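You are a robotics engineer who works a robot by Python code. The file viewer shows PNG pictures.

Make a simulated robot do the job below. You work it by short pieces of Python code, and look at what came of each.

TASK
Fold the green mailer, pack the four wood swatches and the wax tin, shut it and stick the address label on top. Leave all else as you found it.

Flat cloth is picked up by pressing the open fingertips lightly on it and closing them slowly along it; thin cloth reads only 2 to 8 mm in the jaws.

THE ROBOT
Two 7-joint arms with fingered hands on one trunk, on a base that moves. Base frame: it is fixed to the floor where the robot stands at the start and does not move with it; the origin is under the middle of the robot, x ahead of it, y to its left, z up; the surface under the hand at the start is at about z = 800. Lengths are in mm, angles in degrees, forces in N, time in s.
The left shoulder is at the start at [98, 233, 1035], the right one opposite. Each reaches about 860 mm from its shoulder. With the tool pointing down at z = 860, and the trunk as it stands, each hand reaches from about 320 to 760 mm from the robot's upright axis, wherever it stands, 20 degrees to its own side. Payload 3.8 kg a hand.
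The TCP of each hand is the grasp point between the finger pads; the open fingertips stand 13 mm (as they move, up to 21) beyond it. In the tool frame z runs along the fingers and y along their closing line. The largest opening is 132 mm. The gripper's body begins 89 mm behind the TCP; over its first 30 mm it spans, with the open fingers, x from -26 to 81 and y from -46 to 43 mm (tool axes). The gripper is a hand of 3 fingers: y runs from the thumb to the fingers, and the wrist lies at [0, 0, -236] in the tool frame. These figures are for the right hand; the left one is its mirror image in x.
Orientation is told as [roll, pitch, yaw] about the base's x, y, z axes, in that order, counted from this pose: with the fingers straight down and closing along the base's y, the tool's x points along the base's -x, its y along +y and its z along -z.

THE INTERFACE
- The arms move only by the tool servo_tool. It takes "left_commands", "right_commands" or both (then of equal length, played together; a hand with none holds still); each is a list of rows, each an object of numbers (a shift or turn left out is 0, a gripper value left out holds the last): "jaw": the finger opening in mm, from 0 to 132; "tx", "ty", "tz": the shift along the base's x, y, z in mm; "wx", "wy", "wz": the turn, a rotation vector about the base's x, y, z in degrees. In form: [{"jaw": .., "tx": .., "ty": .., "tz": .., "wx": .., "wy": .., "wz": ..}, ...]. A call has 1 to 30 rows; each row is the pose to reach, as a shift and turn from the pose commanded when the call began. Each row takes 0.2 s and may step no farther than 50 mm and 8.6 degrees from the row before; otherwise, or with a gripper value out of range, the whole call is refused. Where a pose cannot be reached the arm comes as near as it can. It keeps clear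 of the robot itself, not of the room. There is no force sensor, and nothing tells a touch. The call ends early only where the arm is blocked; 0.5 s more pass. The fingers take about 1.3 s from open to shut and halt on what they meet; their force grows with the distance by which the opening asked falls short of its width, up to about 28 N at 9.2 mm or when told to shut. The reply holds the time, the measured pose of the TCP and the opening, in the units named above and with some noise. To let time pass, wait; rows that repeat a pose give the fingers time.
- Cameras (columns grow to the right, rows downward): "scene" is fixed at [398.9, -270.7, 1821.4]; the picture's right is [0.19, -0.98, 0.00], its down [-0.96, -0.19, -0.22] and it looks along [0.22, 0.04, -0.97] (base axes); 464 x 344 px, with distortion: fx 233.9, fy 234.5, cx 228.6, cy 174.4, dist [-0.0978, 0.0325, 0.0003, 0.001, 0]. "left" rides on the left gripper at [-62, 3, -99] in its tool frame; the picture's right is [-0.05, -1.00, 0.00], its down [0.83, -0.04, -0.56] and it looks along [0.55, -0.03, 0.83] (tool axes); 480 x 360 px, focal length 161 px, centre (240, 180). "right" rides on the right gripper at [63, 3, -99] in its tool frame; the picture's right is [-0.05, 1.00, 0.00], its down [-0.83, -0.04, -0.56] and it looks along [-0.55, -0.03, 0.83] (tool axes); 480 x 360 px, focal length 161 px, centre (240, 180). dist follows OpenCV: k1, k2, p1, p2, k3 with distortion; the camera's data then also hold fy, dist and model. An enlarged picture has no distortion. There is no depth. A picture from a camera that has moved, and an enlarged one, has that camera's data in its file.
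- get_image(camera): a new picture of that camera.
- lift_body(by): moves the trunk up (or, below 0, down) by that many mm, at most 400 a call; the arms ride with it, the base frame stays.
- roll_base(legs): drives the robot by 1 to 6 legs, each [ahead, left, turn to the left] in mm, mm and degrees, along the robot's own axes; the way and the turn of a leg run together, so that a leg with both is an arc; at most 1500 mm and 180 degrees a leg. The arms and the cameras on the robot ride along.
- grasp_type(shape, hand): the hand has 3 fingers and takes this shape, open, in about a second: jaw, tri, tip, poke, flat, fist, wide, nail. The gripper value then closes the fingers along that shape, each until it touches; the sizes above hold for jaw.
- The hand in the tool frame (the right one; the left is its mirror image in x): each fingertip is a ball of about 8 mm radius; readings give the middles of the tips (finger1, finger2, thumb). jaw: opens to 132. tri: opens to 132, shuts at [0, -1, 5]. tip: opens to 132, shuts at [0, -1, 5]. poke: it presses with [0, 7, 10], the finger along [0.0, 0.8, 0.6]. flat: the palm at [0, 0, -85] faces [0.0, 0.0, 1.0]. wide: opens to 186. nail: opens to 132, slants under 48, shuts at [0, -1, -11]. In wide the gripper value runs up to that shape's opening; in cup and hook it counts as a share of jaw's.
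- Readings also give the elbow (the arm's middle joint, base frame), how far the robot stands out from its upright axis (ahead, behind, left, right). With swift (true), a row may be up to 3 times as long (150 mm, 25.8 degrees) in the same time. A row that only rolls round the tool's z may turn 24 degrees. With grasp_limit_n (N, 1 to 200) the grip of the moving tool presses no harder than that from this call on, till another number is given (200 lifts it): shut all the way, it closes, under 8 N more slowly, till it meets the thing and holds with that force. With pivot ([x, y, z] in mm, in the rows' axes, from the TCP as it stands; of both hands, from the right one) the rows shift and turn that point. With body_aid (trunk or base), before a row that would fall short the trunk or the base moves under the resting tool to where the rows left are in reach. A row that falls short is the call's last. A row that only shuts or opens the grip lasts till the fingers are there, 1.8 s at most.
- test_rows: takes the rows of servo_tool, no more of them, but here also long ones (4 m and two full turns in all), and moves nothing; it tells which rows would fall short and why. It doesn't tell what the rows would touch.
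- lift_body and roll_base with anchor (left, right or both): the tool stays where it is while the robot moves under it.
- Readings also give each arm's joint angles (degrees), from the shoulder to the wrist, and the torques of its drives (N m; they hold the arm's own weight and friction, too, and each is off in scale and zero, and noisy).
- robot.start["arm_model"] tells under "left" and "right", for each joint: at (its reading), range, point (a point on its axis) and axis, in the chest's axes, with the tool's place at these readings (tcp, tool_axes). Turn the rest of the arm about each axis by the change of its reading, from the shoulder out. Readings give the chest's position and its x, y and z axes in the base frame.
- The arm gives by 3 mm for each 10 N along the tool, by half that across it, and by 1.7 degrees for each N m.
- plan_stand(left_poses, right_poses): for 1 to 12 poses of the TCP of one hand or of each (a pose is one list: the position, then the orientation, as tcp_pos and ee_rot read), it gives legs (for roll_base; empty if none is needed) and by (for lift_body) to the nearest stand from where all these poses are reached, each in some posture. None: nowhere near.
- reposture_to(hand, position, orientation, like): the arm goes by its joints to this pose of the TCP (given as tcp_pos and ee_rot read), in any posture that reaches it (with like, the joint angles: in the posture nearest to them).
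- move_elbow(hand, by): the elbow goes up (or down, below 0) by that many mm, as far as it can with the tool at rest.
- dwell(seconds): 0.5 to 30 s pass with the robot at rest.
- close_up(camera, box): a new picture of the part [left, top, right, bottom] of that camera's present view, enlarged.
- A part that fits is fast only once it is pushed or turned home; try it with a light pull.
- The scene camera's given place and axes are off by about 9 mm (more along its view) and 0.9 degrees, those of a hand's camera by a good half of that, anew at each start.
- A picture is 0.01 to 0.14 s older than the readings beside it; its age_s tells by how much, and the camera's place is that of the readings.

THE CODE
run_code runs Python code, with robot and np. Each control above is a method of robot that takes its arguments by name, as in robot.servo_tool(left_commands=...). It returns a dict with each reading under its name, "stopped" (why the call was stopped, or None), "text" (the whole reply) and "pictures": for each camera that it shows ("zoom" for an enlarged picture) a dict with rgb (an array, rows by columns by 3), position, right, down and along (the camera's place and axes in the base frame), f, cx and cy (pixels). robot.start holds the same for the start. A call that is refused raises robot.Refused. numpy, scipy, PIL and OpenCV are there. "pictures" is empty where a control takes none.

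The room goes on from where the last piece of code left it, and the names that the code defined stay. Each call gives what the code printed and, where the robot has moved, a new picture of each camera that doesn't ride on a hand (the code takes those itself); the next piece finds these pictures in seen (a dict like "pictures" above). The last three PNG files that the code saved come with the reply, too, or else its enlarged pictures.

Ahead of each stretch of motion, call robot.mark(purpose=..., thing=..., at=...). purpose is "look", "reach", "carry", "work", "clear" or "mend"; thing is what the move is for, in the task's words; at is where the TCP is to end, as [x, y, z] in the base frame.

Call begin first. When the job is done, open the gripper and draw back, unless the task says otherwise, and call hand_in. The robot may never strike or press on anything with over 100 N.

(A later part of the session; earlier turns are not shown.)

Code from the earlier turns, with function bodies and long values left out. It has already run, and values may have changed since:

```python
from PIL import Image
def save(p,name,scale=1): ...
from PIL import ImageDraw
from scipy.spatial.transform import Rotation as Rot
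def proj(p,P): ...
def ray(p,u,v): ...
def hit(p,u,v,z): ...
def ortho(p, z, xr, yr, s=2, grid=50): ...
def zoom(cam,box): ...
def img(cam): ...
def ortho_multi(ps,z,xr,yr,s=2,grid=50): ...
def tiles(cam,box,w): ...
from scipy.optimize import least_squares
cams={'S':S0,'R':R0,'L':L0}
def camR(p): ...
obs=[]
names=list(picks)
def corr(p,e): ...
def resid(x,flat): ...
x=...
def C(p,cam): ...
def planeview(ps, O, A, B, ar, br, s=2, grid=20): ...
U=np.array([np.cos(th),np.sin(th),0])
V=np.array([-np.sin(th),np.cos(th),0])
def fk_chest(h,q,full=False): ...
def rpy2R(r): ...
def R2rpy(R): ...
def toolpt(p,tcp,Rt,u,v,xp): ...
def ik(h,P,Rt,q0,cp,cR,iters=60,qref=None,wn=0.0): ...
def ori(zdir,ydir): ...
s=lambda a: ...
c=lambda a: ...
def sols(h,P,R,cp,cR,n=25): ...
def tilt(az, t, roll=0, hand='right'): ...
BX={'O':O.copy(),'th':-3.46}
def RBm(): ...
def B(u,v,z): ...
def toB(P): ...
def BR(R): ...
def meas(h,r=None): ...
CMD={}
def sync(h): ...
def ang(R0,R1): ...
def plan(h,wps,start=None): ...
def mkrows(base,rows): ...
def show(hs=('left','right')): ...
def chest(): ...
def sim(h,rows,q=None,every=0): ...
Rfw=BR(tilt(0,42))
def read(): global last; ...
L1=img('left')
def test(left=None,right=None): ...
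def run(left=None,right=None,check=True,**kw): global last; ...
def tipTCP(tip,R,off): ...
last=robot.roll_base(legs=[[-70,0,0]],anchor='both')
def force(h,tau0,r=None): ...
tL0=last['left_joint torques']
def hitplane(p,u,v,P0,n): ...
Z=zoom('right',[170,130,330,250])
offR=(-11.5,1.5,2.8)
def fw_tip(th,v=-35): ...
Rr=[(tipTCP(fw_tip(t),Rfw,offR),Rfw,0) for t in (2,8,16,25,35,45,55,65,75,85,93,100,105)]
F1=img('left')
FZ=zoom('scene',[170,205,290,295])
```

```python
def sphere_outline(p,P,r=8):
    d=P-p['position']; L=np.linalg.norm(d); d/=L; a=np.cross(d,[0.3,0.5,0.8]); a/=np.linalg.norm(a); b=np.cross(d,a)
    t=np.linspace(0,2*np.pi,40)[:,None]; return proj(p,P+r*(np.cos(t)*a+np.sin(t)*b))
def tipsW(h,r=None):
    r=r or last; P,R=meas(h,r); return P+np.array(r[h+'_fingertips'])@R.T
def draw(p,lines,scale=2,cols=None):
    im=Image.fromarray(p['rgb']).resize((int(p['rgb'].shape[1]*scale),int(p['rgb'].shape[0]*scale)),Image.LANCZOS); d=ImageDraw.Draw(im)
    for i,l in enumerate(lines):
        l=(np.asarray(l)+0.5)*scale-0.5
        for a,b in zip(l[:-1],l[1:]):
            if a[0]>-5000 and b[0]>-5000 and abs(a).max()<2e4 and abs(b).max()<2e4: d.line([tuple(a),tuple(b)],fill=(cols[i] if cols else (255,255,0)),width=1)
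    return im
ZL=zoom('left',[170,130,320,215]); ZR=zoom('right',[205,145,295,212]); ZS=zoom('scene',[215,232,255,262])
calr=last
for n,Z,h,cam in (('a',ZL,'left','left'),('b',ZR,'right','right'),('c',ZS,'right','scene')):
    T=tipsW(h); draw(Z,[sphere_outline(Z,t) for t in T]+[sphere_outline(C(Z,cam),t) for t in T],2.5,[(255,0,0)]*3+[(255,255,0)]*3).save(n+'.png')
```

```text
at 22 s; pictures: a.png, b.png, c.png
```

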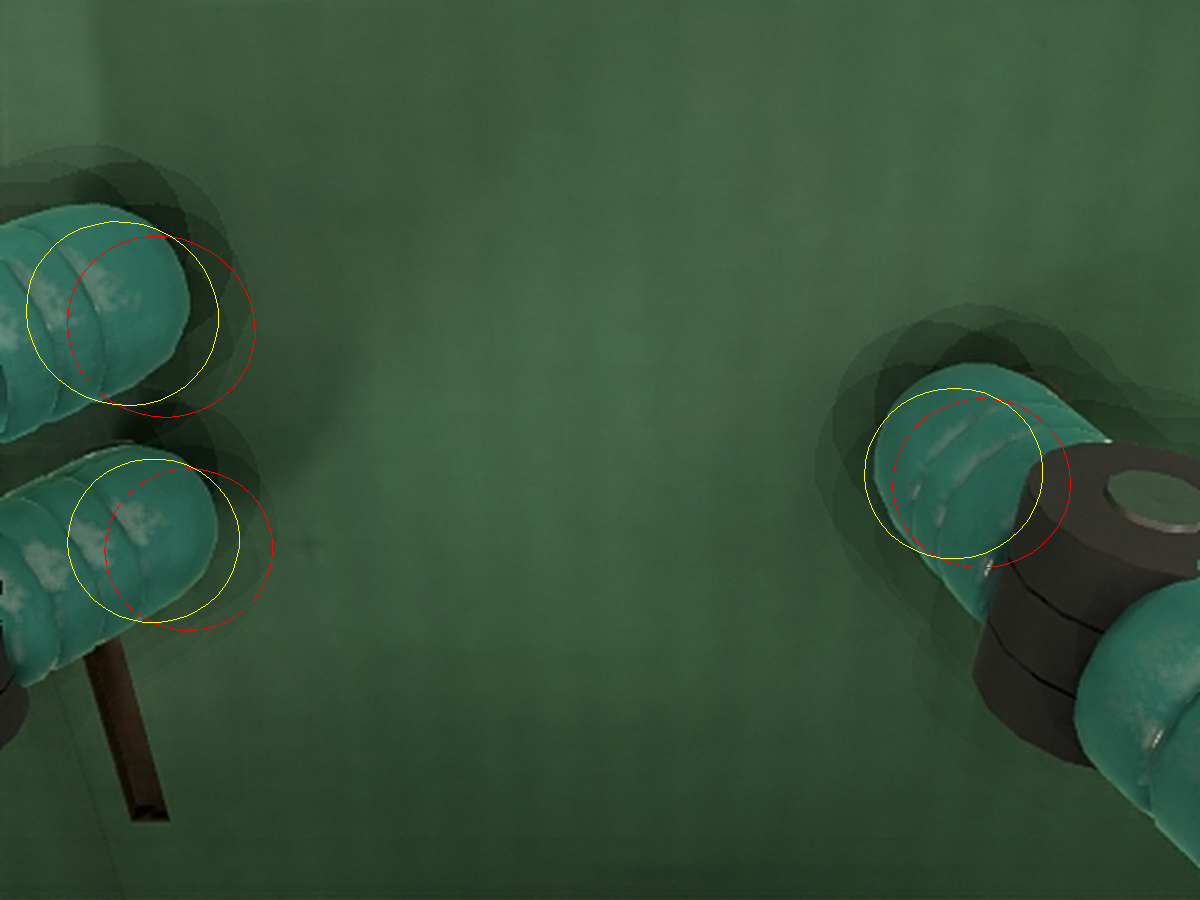

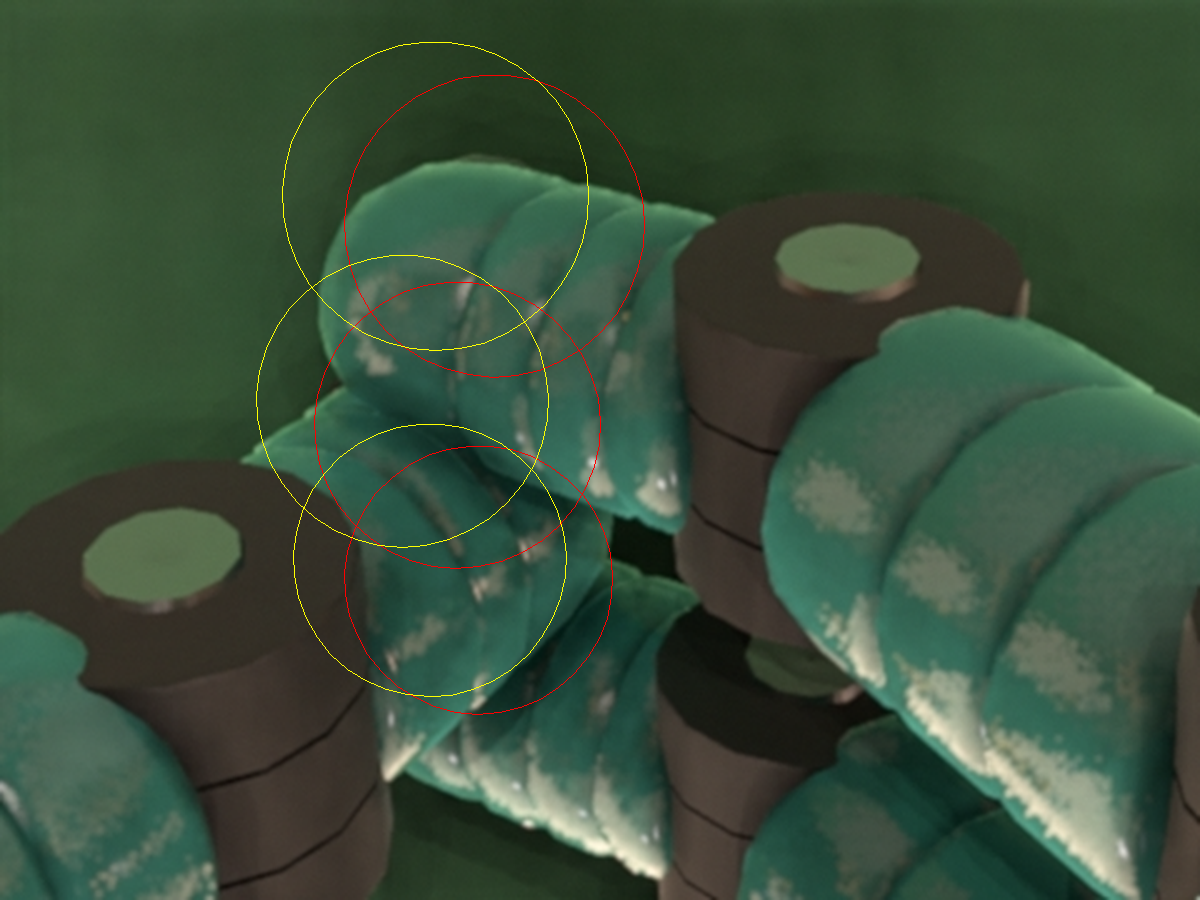

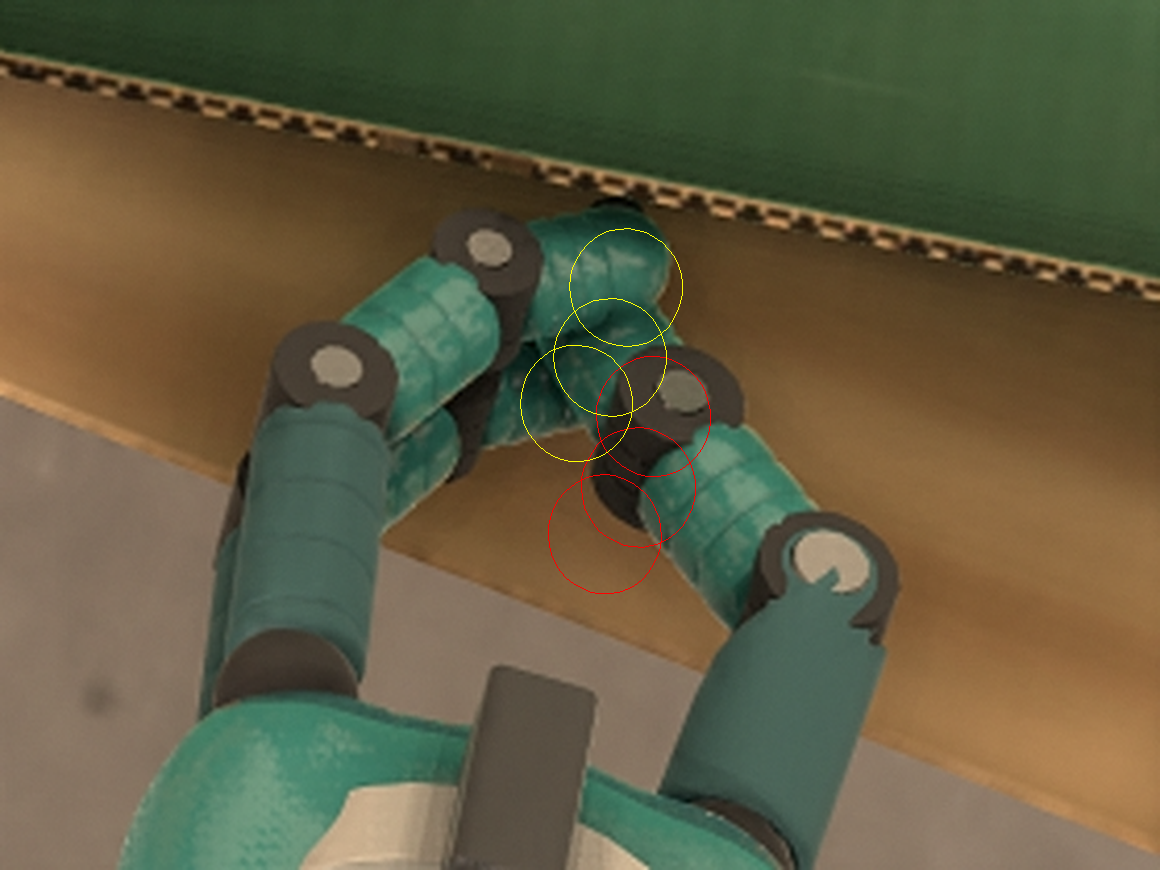

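```python
def nd(p,u,v):
    d=ray(p,u,v); return camR(p).T@d
OBS=[]  # (point name or fixed xyz, cam name, nominal pose dict, direction in camera axes, sigma)
for n,c_,d in obs: OBS.append((n,{'S':'scene','R':'right','L':'left'}[c_],cams[c_],d,0.4))
Lc1=C(L1,'left')
for n,(uu,vv) in dict(slotLf=(38.2,106.4),slotRf=(38.2,-112.6),slotRn=(-40.2,-112.6),Lout_far=(74.6,186.4),frontR=(-148.8,-115.2)).items():
    P=np.array([406.45,-287.2,806.8])+uu*U+vv*V; d=camR(Lc1).T@(P-Lc1['position']); OBS.append((n,'left',L1,d/np.linalg.norm(d),0.6))
TLw=tipsW('left',calr); TRw=tipsW('right',calr)
for P,(u,v) in zip(TLw,[(116,295),(147,525),(947,452)]): OBS.append((P,'left',ZL,nd(ZL,u/2.5,v/2.5),0.7))
OBS.append((TRw[0],'right',ZR,nd(ZR,450/2.5,300/2.5),0.7))
OBS.append((TRw[1],'scene',ZS,nd(ZS,622/2.5,262/2.5),1.0))
CN=['scene','right','left']
def resid2(x):
    pts=x[18:].reshape(-1,3); r=[]
    for n,cn,p,d,sg in OBS:
        i=CN.index(cn); q=corr(p,x[6*i:6*i+6]); P=pts[names.index(n)] if isinstance(n,str) else n
        r+=list(np.cross(camR(q)@d,P-q['position'])/sg)
    for i in range(3):
        sg=(6,0.6) if i==0 else (3,0.35); r+=list(x[6*i:6*i+3]/sg[0])+list(x[6*i+3:6*i+6]/sg[1])
    r+=list((pts[:,2]-803.1)/0.6)
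    return np.array(r)
sol=least_squares(resid2,np.concatenate([x[:18],x[19:]])); x2=sol.x; print(sol.cost); print(x2[:18].reshape(3,6).round(2))
print(np.linalg.norm(resid2(x2)[:3*len(OBS)].reshape(-1,3),axis=1).round(1))
PT=dict(zip(names,x2[18:].reshape(-1,3)))
for n in PT: print(n,toB(PT[n]).round(1))
CE={cn:x2[6*i:6*i+6].copy() for i,cn in enumerate(CN)}
```

```text
42.12592654983608
[[  1.73   2.83 -10.1   -0.97  -0.05  -0.63]
 [  2.32  -3.61   1.22   0.07  -0.62   0.42]
 [  1.78   2.11   5.74   0.1    0.36   0.2 ]]
[0.1 0.3 0.2 1.2 1.3 0.6 0.1 0.5 0.9 0.9 0.4 0.6 0.2 0.6 0.7 0.4 0.5 0.6
 0.8 1.  0.4 0.8 0.5 0.6 0.3 0.6 0.3 1.3 1.  2.4 2.4 1.2 1.2 0.3 0.3 0.5
 0.5 0.4 0.4 0.5 0.6 0.3 0.3 0.3 0.3 0.5 0.6 0.5 0.5 0.6 2.1 1.9 0.6 2.1
 0.6 1.  3.1 1.7 1.2]
Lin_far [ 6.47e+01  2.64e+02 -2.00e-01]
Lin_near [-71.5 264.   -0.7]
Lout_far [ 71.4 186.6  -0.4]
Lout_near [-78.8 187.4  -0.5]
slotLn [-42.8 107.2  -0. ]
slotLf [ 3.520e+01  1.068e+02 -1.000e-01]
slotRf [  34.6 -111.3    0.5]
slotRn [ -43.6 -111.3    0.3]
earFL1 [-131.9  180.6   -0.3]
earFL2 [-1.453e+02  1.555e+02 -1.000e-01]
frontR [-150.9 -114.2    0.2]
earFR [-131.9 -184.    -0.3]
Rin_far [  62.9 -267.8   -0. ]
flapR [ 2.563e+02 -1.704e+02 -2.000e-01]
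lidR [ 2.853e+02 -1.073e+02 -2.000e-01]
lidL [ 2.866e+02  1.013e+02 -2.000e-01]
earBR [ 124.5 -183.8   -0.4]
earBL [125.  179.6  -0.3]
earBL2 [137.9 154.3  -0.4]
Rout_far [ 7.030e+01 -1.908e+02  1.000e-01]
Rout_near [ -79.9 -190.8    0. ]
at 22 s; pictures: none, as the robot has not moved
```

```python
A=dict(F=0,Bk=0,lid=0,tuck=0,eFL=0,eFR=0,eBL=0,eBR=0,oL=0,oR=0,sL=0,sR=0,iL=0,iR=0,fL=0,fR=0)
def hinge(p,ax,a):
    R=Rot.from_rotvec(np.array(ax,float)*np.radians(a)).as_matrix(); T=np.eye(4); T[:3,:3]=R; p=np.array(p,float); T[:3,3]=p-R@p; return T
HZ=-1.4
def frames(A):
    T={'base':np.eye(4)}
    T['F']=hinge((-74,0,HZ),(0,1,0),A['F']); T['Bk']=hinge((74,0,HZ),(0,-1,0),A['Bk'])
    T['lid']=T['Bk']@hinge((146.5,0,HZ),(0,-1,0),A['lid']); T['tuck']=T['lid']@hinge((290.5,0,HZ),(0,-1,0),A['tuck'])
    for S_,g in (('L',1),('R',-1)):
        T['eF'+S_]=T['F']@hinge((0,g*112.5,HZ),(g,0,0),A['eF'+S_]); T['eB'+S_]=T['Bk']@hinge((0,g*112.5,HZ),(g,0,0),A['eB'+S_])
        T['o'+S_]=hinge((0,g*115.4,HZ),(g,0,0),A['o'+S_]); T['s'+S_]=T['o'+S_]@hinge((0,g*189,HZ),(g,0,0),A['s'+S_]); T['i'+S_]=T['s'+S_]@hinge((0,g*195,HZ),(g,0,0),A['i'+S_])
        T['f'+S_]=T['lid']@hinge((0,g*104.5,HZ),(g,0,0),A['f'+S_])
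    return T
POLY={'base':[(-74,-115.4),(74,-115.4),(74,115.4),(-74,115.4)],'F':[(-74,-112.5),(-146.5,-112.5),(-146.5,112.5),(-74,112.5)],'Bk':[(74,-112.5),(146.5,-112.5),(146.5,112.5),(74,112.5)],
'lid':[(146.5,-104.5),(290.5,-104.5),(290.5,104.5),(146.5,104.5)],'tuck':[(290.5,-99.5),(338,-99.5),(351,-94),(357.5,-81),(357.5,81),(351,94),(338,99.5),(290.5,99.5)]}
for S_,g in (('L',1),('R',-1)):
    e=[(77,112.5),(77,179),(80,182),(128.5,182),(141.5,157),(144.5,112.5)]
    POLY['eB'+S_]=[(u,g*v) for u,v in e]; POLY['eF'+S_]=[(-u,g*v) for u,v in e]
    POLY['o'+S_]=[(-75,g*115.4),(75,g*115.4),(75,g*189),(-75,g*189)]; POLY['s'+S_]=[(-71.3,g*189),(71.3,g*189),(71.3,g*195),(-71.3,g*195)]
    POLY['i'+S_]=[(u,g*v) for u,v in [(-71.3,195),(71.3,195),(68.2,266),(53,266),(52,269),(27,269),(26,266),(-26,266),(-27,269),(-52,269),(-53,266),(-68.2,266)]]
    POLY['f'+S_]=[(u,g*v) for u,v in [(150,104.5),(152,117),(160,133),(173,146),(190,158),(211,168),(262,168),(284,104.5)]]
def bpt(panel,u,v,z=0,A_=None,bx=None):
    T=frames(A_ or A)[panel]; p=(T@np.array([u,v,z,1.]))[:3]; bx=bx or BX
    return bx['O']+Rot.from_euler('z',bx['th'],degrees=True).as_matrix()@p
def wire(A_=None,bx=None,z=0):
    T=frames(A_ or A); bx=bx or BX; R=Rot.from_euler('z',bx['th'],degrees=True).as_matrix(); out=[]
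    items=list(POLY.items())+[('base',[(su*24,sv*107),(su*54.3,sv*107),(su*54.3,sv*111.4),(su*24,sv*111.4)]) for su in (1,-1) for sv in (1,-1)]
    for n,pl in items:
        pl=np.array(pl+pl[:1],float); pl=np.concatenate([np.linspace(a,b,5) for a,b in zip(pl[:-1],pl[1:])])
        P=np.c_[pl,np.full(len(pl),z),np.ones(len(pl))]@T[n].T; out.append(bx['O']+P[:,:3]@R.T)
    return out
def over(p,cam,name,scale=2,A_=None):
    q=C(p,cam); draw(p,[proj(q,w) for w in wire(A_)],scale).save(name)
def fit(pk,free,pose=True,verbose=True):
    """pk: list of (pic,cam,panel,u,v,px,py,scale)"""
    def un(x):
        bx={'O':BX['O']+[x[0],x[1],0],'th':BX['th']+x[2]} if pose else BX; A_=dict(A)
        for k,a in zip(free,x[3:]): A_[k]=a
        return bx,A_
    rays=[(C(p,cam)['position'],ray(C(p,cam),(px+.5)/sc-.5,(py+.5)/sc-.5)) for p,cam,pn,u,v,px,py,sc in pk]
    def f(x):
        bx,A_=un(x); return np.concatenate([np.cross(d,bpt(k[2],k[3],k[4],HZ if k[2]!='base' else 0,A_,bx)-o) for k,(o,d) in zip(pk,rays)]+[x[:3]*1e-3])
    so=least_squares(f,np.array([0,0,0]+[A[k] for k in free],float)); bx,A_=un(so.x)
    if verbose: print('shift',(so.x[:3]).round(1),{k:round(A_[k],1) for k in free},'res',np.linalg.norm(so.fun[:-3].reshape(-1,3),axis=1).round(1))
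    BX.update(bx); A.update(A_)
BX['O']=B(-4.1,-2.1,0); BX['O'][2]=803.1
A['F']=85
fit([(F1,'left','base',39.1,109.2,318,226,2),(F1,'left','base',-39.1,-109.2,864,402,2),(FZ,'scene','base',39.1,-109.2,688,80,2),(FZ,'scene','base',-39.1,-109.2,666,216,2),(FZ,'scene','oR',75,-189,832,44,2)],[])
print(BX)
over(F1,'left','a.png'); Z=zoom('scene',[160,130,310,260]); over(Z,'scene','b.png',2.5)
```

```text
shift [13.6 -3.5  4.3] {} res [0.8 3.  0.6 0.5 0.5]
{'O': array([ 415.81316772, -292.53711645,  803.1       ]), 'th': np.float64(0.8613954862767343)}
at 22 s; pictures: a.png, b.png
```

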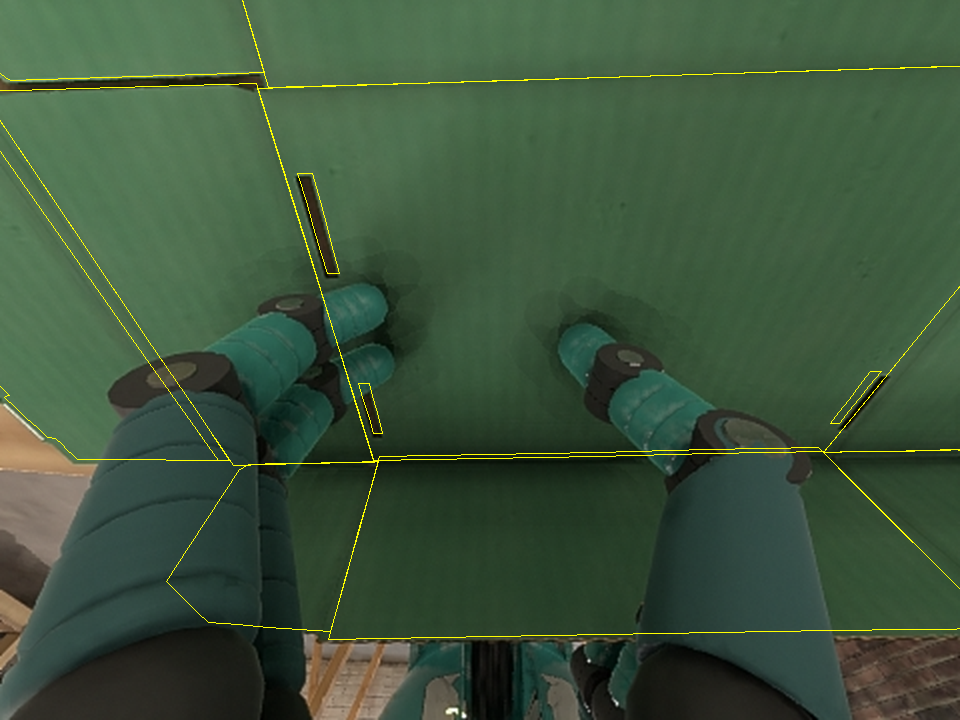

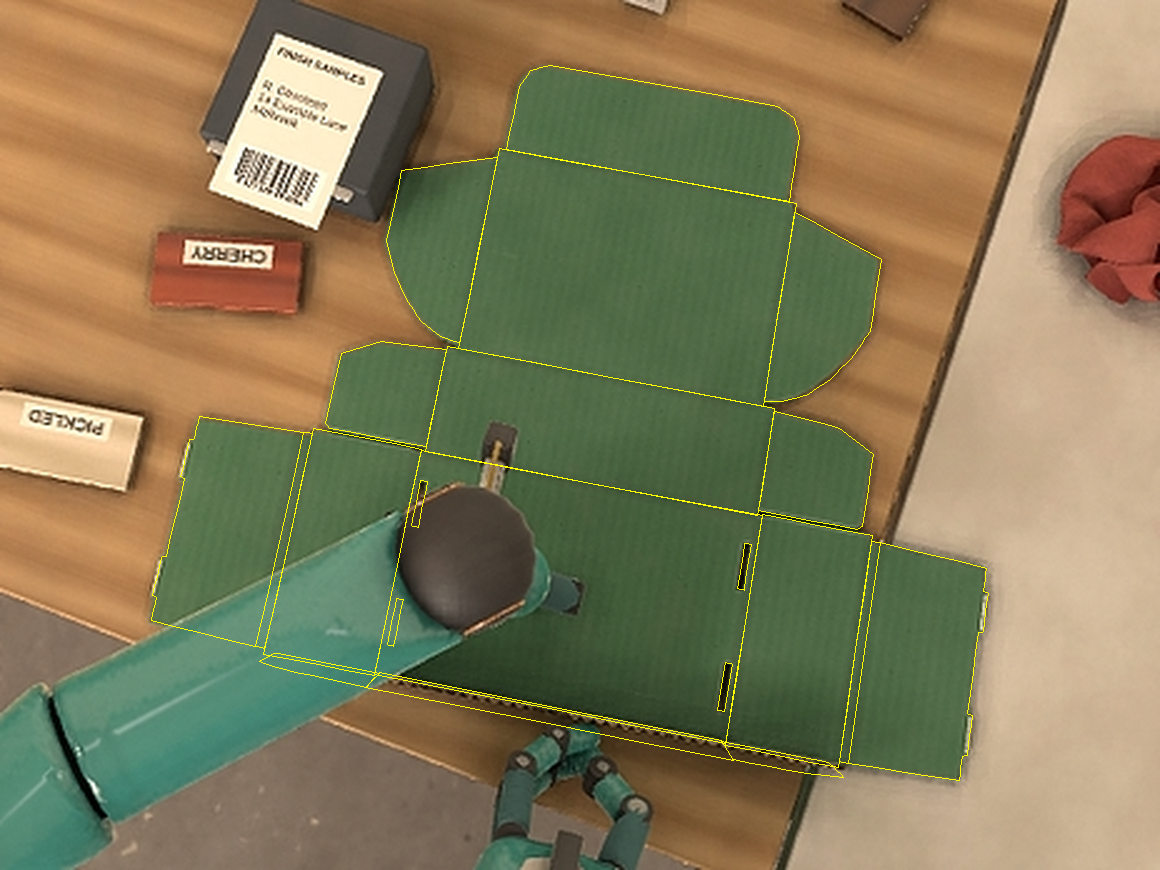

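```python
show()
PL=CMD['left'][0].copy(); PL[2]=803.1+1
tR0=last['right_joint torques']
P0=CMD['right'][0]
Lr=plan('left',[(PL,None,60,3)])
Rr=[(P0,Rfw,0)]*2+[(tipTCP(fw_tip(t),Rfw,offR),Rfw,0) for t in (94,100,106,111,115)]
run(left=Lr,right=Rr); print(force('left',tL0),last['right_joint torques'])
F1=img('left'); A['F']=112; over(F1,'left','a.png'); Z=zoom('scene',[185,205,305,280]); over(Z,'scene','b.png',2.5)
```

```text
left box [ 0.9 60.3 14.7] err [1.  0.4 5. ] ang 0.4 gap 60.1 q [100.  29. -78.  55. -93.  82. -43.] tips [[-11.7, 36.7, 5.1], [12.2, 36.7, 4.6], [-0.3, -39.1, 3.3]]
right box [-93.  -24.6  48.8] err [-2.3  0.4  0. ] ang 0.2 gap 0.1 q [ 110.   40. -101.  116.   41.  -78.   24.] tips [[11.8, 1.5, 2.6], [-12.0, -0.5, 3.3], [0.1, -1.1, 1.5]]
left box [ 0.7 59.9 14.2] err [ 0.8 -0.  13.2] ang 0.6 gap 60.1 q [100.  28. -78.  54. -93.  82. -43.] tips [[-11.7, 36.7, 5.1], [12.1, 37.4, 5.0], [-0.3, -39.1, 3.3]]
right box [-72.3 -36.9  47.6] err [-2.9 -1.2  0.8] ang 0.1 gap 0.1 q [ 110.   42. -102.  113.   41.  -74.   22.] tips [[11.8, 1.5, 2.6], [-11.6, -1.0, 2.0], [0.1, -1.1, 1.5]]
[ 0.6  0.3 21.9] [15.41, 4.08, 6.1, -1.58, -1.05, -0.33, 0.04]
at 24 s; pictures: scene, a.png, b.png
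```

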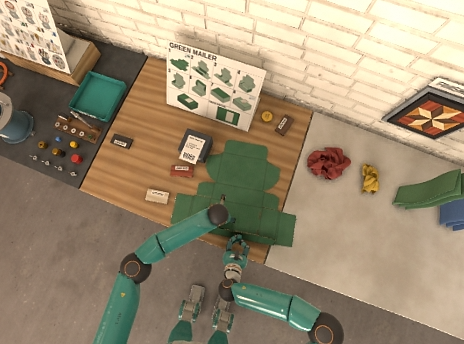

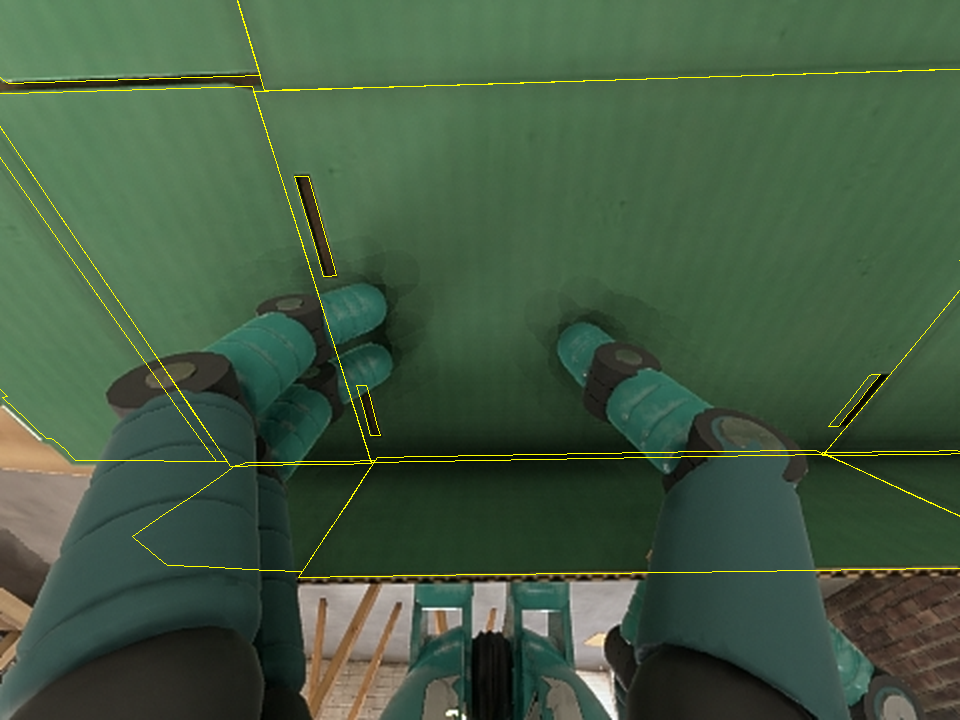

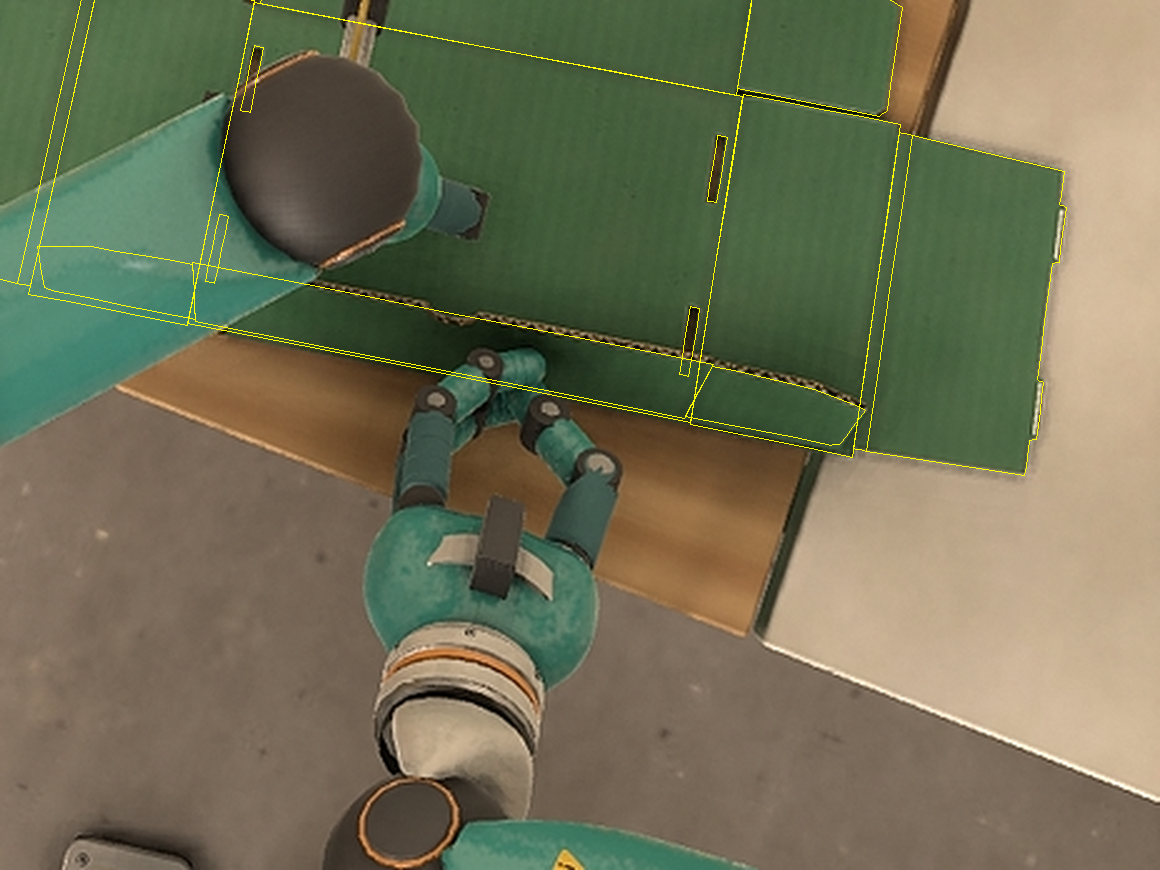

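```python
tR1=last['right_joint torques']
Rr=[(tipTCP(fw_tip(t),Rfw,offR),Rfw,0) for t in (105,92,80,70)]
run(right=Rr); print(force('left',tL0),last['right_joint torques'],-force('right',tR1))
A['F']=85; Z=zoom('scene',[185,205,305,280]); over(Z,'scene','b.png',2.5); F1=img('left'); over(F1,'left','a.png')
```

```text
right box [-113.1  -35.2   41.9] err [-1.3  0.5  0.5] ang 0.3 gap 0.1 q [ 110.   42. -102.  121.   39.  -79.   28.] tips [[11.8, 1.5, 2.6], [-12.0, -0.3, 2.9], [0.1, -1.1, 1.5]]
[ 0.6 -1.1 20.8] [15.47, 4.05, 6.23, -0.07, -0.7, -0.49, 0.02] [-4.9 -1.4  3.3]
at 25 s; pictures: scene, b.png, a.png
```

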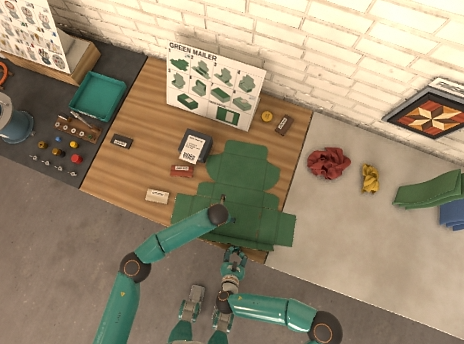

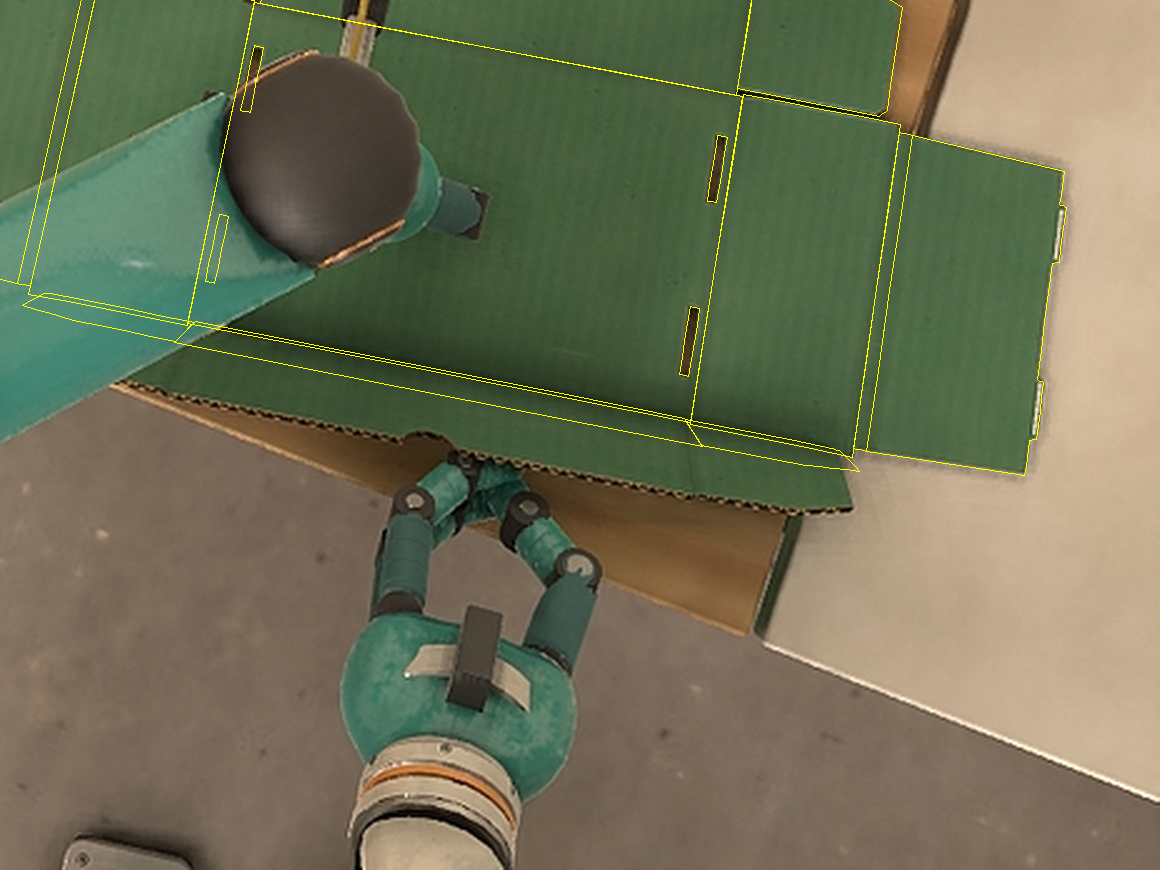

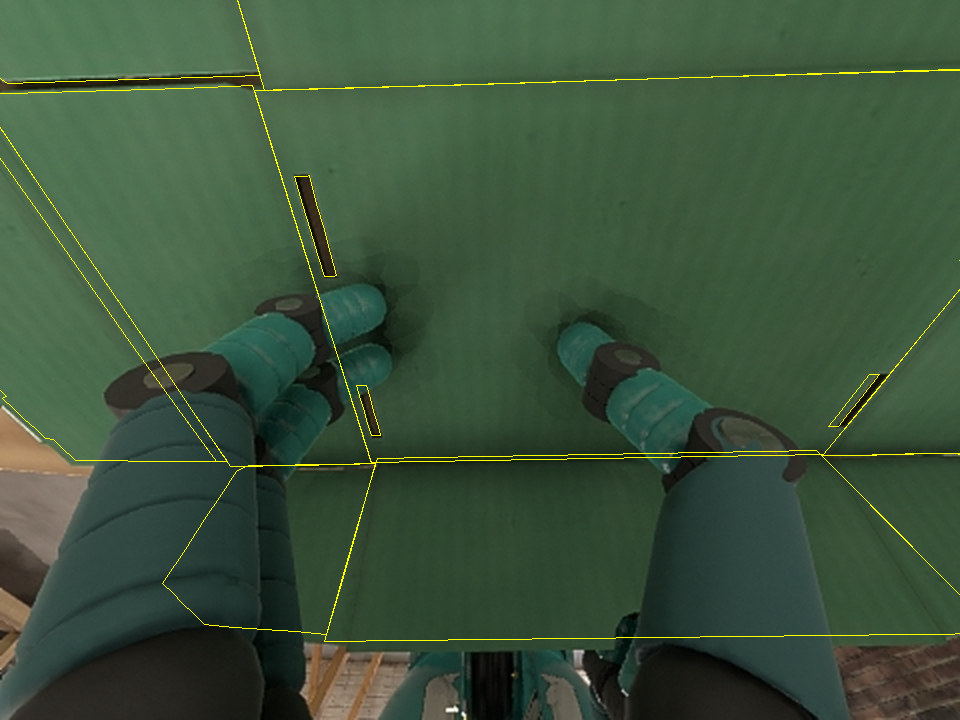

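```python
fit([(Z,'scene','F',-146.5,-112.5,691,497,2.5)],['F'],pose=False)
tR2=last['right_joint torques']
Rr=[(tipTCP(fw_tip(t),Rfw,offR)+[-d,0,-d*0.3],Rfw,0) for t,d in ((60,2),(50,6),(48,12))]
run(right=Rr); print(force('left',tL0),last['right_joint torques'],-force('right',tR2))
Z=zoom('scene',[185,205,305,280]); over(Z,'scene','b.png',2.5); save(img('right'),'a.png',2)
```

```text
shift [0. 0. 0.] {'F': np.float64(68.9)} res [0.7]
right box [-139.4  -35.9   22.1] err [ 0.5 -0.3  0.9] ang 0.3 gap 0.1 q [ 107.   40. -104.  124.   35.  -83.   32.] tips [[11.8, 1.5, 2.6], [-12.0, -0.3, 2.9], [0.1, -1.1, 1.5]]
[ 0.5 -1.2 21. ] [13.35, 2.51, 5.44, 0.54, -0.36, -0.24, 0.03] [-0.9  1.6 -4.4]
at 27 s; pictures: scene, b.png, a.png
```

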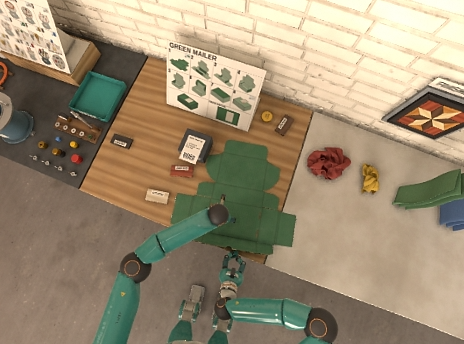

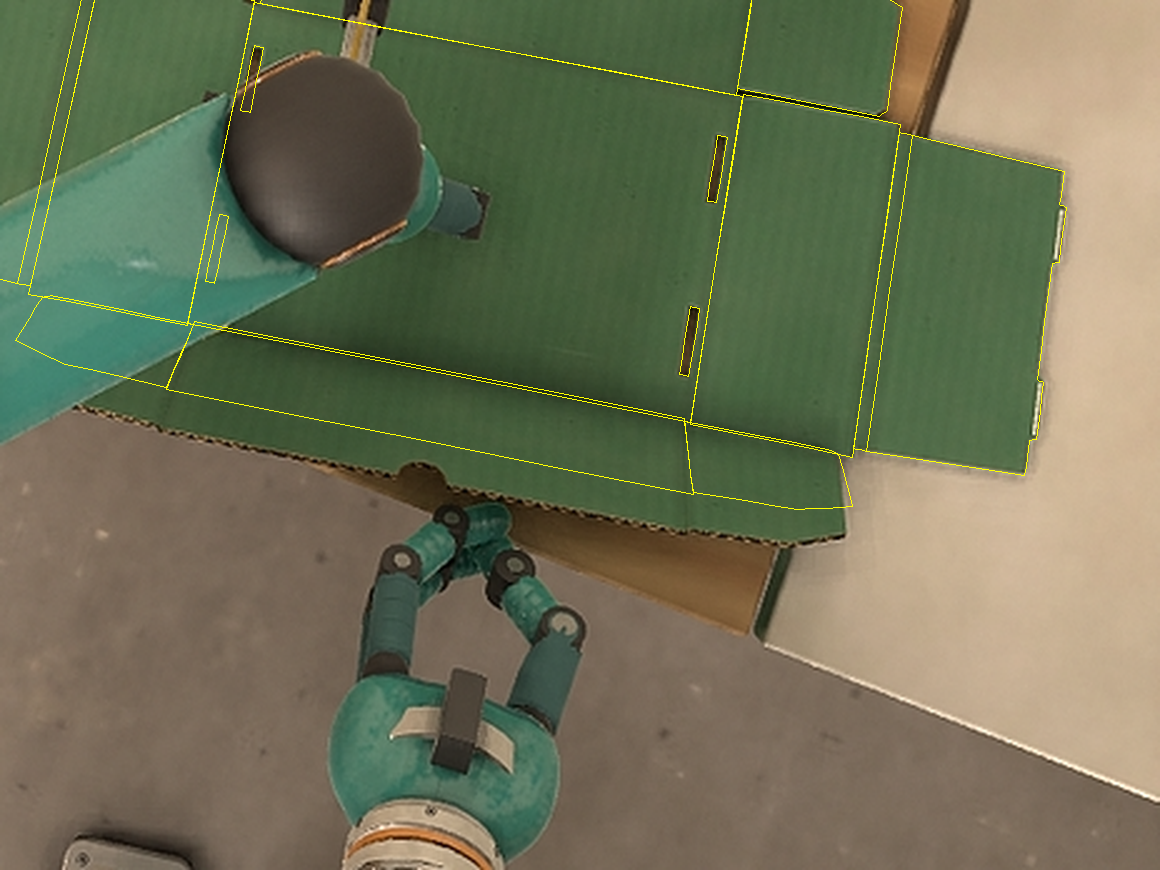

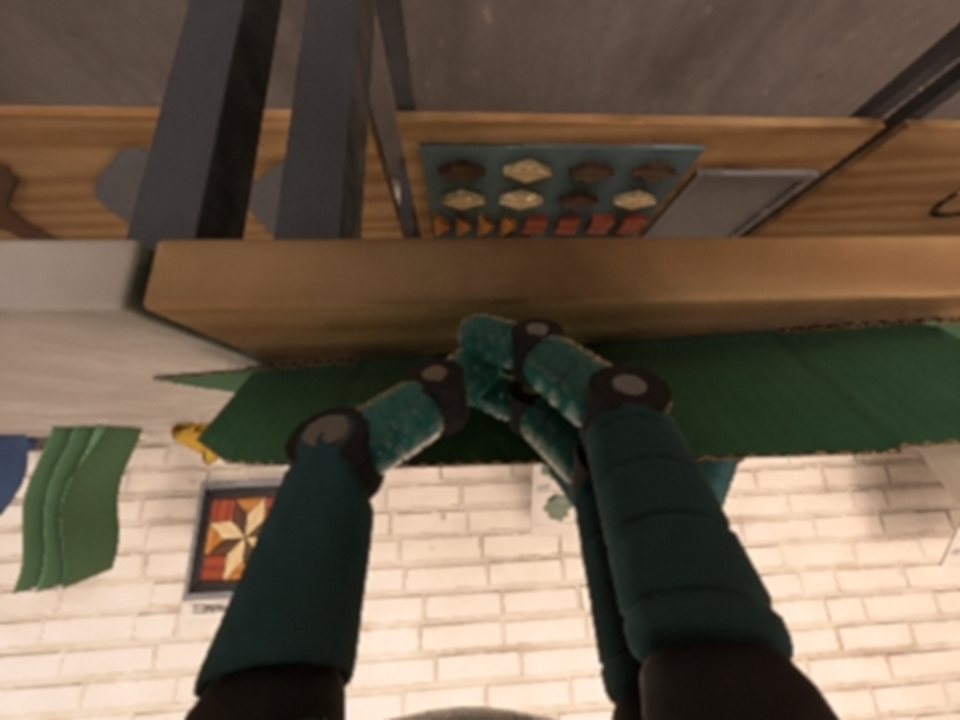

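```python
fit([(Z,'scene','F',-146.5,-112.5,689,531,2.5),(Z,'scene','F',-146.5,112.5,160,429,2.5)],['F'],pose=False)
Z2=zoom('scene',[165,120,225,165]); save(Z2,'b.png',2)
```

```text
shift [0. 0. 0.] {'F': np.float64(55.6)} res [1.8 0.8]
at 27 s; pictures: b.png
```

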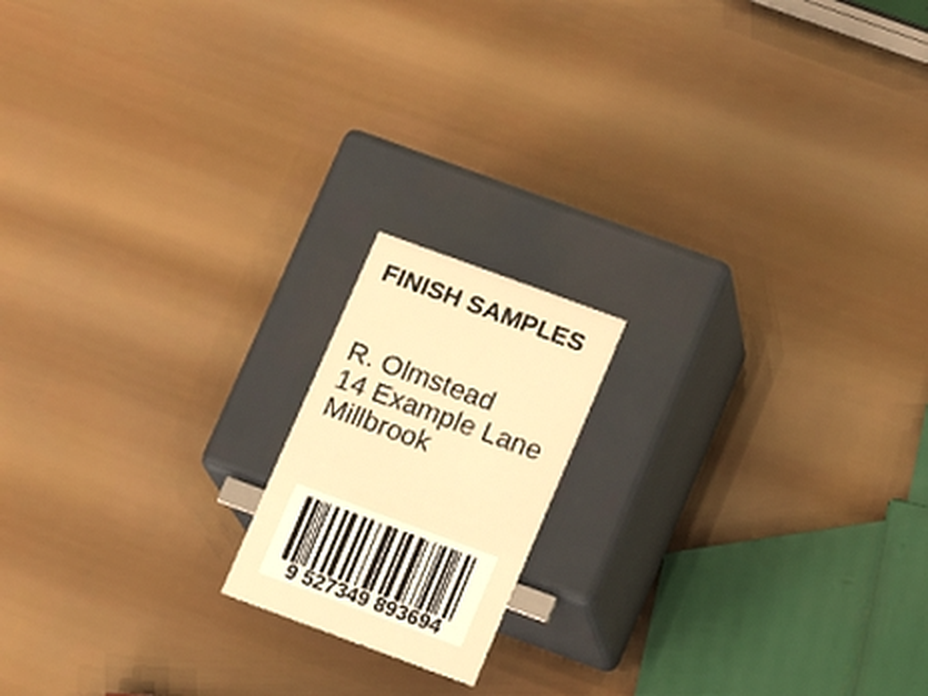

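```python
def push_tcp(h,R,P,n,r=8.3,tips=None):
    """TCP so that the foremost fingertip touches point P of a face, pushing along n"""
    T=np.array(tips if tips is not None else last[h+'_fingertips'])@R.T; d=T@n
    w=np.exp((d-d.max())/3); w/=w.sum(); t=w@T
    t=t+n*(d.max()-t@n)
    return P-n*r-t
def face(panel,u,v,A_):
    P=bpt(panel,u,v,-2.8,A_); n=bpt(panel,u,v,-1.8,A_)-P; return P,n
def Aw(**k): d=dict(A); d.update(k); return d
robot.mark(purpose='work',thing='green mailer front wall',at=push_tcp('right',Rfw,*face('F',-129,-35,Aw(F=147))).tolist())
RL=BR(tilt(0,0))
p0=toB(CMD['left'][0])
Lr=plan('left',[(B(p0[0],p0[1],19),None,60,10),(B(20,55,24),RL,60,25),(B(42,50,19),None,60,25),(B(42,50,1),None,60,6)])
n=len(Lr); print(n)
Rr=[(CMD['right'][0],Rfw,0)]*(n-2)+[(push_tcp('right',Rfw,*face('F',-129,-35,Aw(F=t))),Rfw,0) for t in (48,54,62,74,86,98,110,122,132,141,147)]
run(left=Lr,right=Rr)
A['F']=144; Z=zoom('scene',[185,205,305,280]); over(Z,'scene','b.png',2.5); F1=img('left'); over(F1,'left','a.png')
```

```text
7
left box [42.6 50.  13.8] err [ 0.6  0.  12.8] ang 0.8 gap 59.6 q [103.  13. -76.  20. -92.  82. -58.] tips [[-11.8, 37.7, 6.6], [12.1, 37.4, 5.0], [-0.3, -39.1, 3.3]]
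right box [-35.8 -35.5  46.7] err [-3.8  0.2  3.9] ang 0.4 gap 0.1 q [ 110.   41. -102.  105.   43.  -68.   17.] tips [[11.6, -1.3, 2.5], [-11.6, -1.2, 1.6], [-0.2, -0.2, 0.3]]
at 32 s; pictures: scene, b.png, a.png
```

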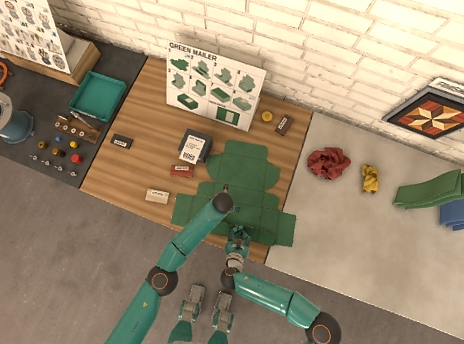

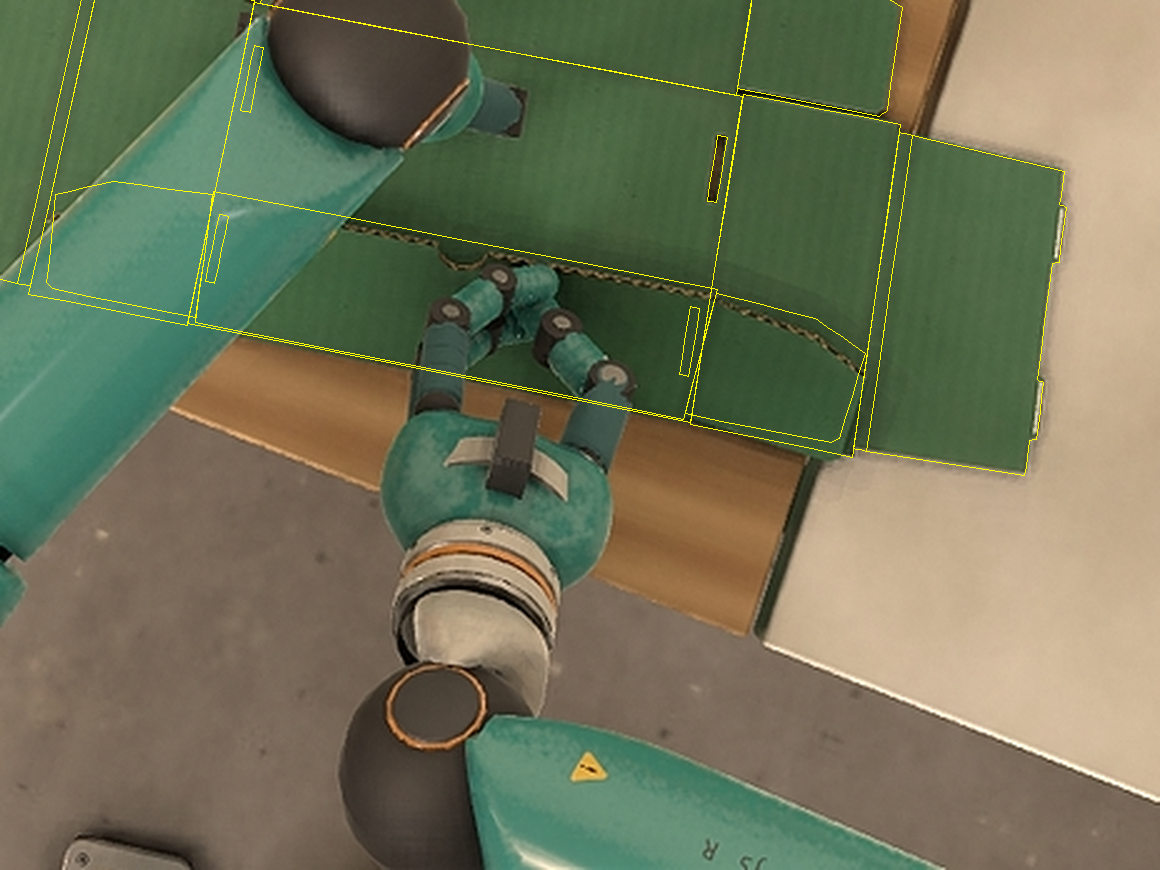

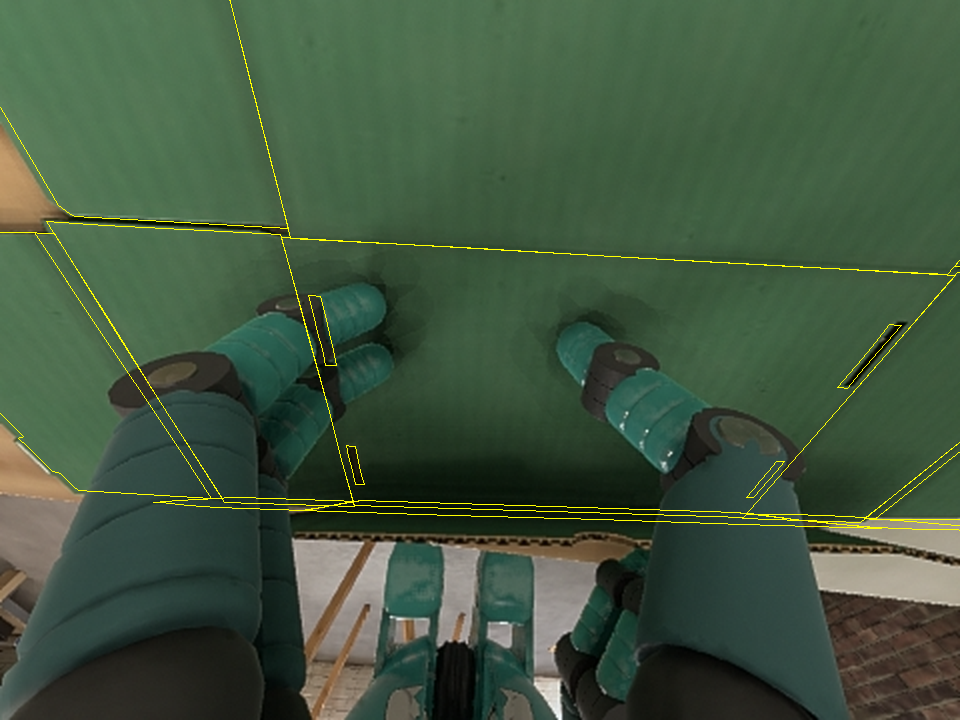

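```python
fit([(F1,'left','F',-146.5,0+35,480,541,2)],['F'],pose=False)
Rr=[(push_tcp('right',Rfw,*face('F',-129,-35,Aw(F=t))),Rfw,0) for t in (151,154)]
run(right=Rr)
F2=img('left'); A['F']=144; over(F2,'left','a.png'); tRa=last['right_joint torques']
Rr=[(push_tcp('right',Rfw,*face('F',-129,-35,Aw(F=t))),Rfw,0) for t in (140,120,100,80,65)]
run(right=Rr)
A['F']=80; Z=zoom('scene',[185,205,305,280]); over(Z,'scene','b.png',2.5); print(-force('right',tRa))
```

```text
shift [0. 0. 0.] {'F': np.float64(138.4)} res [10.4]
right box [-32.7 -35.5  47. ] err [-8.2 -1.3  7.3] ang 0.4 gap 0.1 q [ 110.   40. -102.  104.   44.  -68.   16.] tips [[12.2, -1.9, 1.6], [-11.6, -1.2, 1.6], [-0.2, -0.2, 0.3]]
right box [-115.1  -34.7   39.7] err [ 0.5 -1.6  1.9] ang 0.4 gap 0.1 q [ 109.   41. -103.  121.   38.  -80.   28.] tips [[12.8, -0.8, 2.0], [-11.6, -1.2, 1.6], [-0.2, -0.2, 0.3]]
[-18.7  -2.1   9. ]
at 35 s; pictures: scene, a.png, b.png
```

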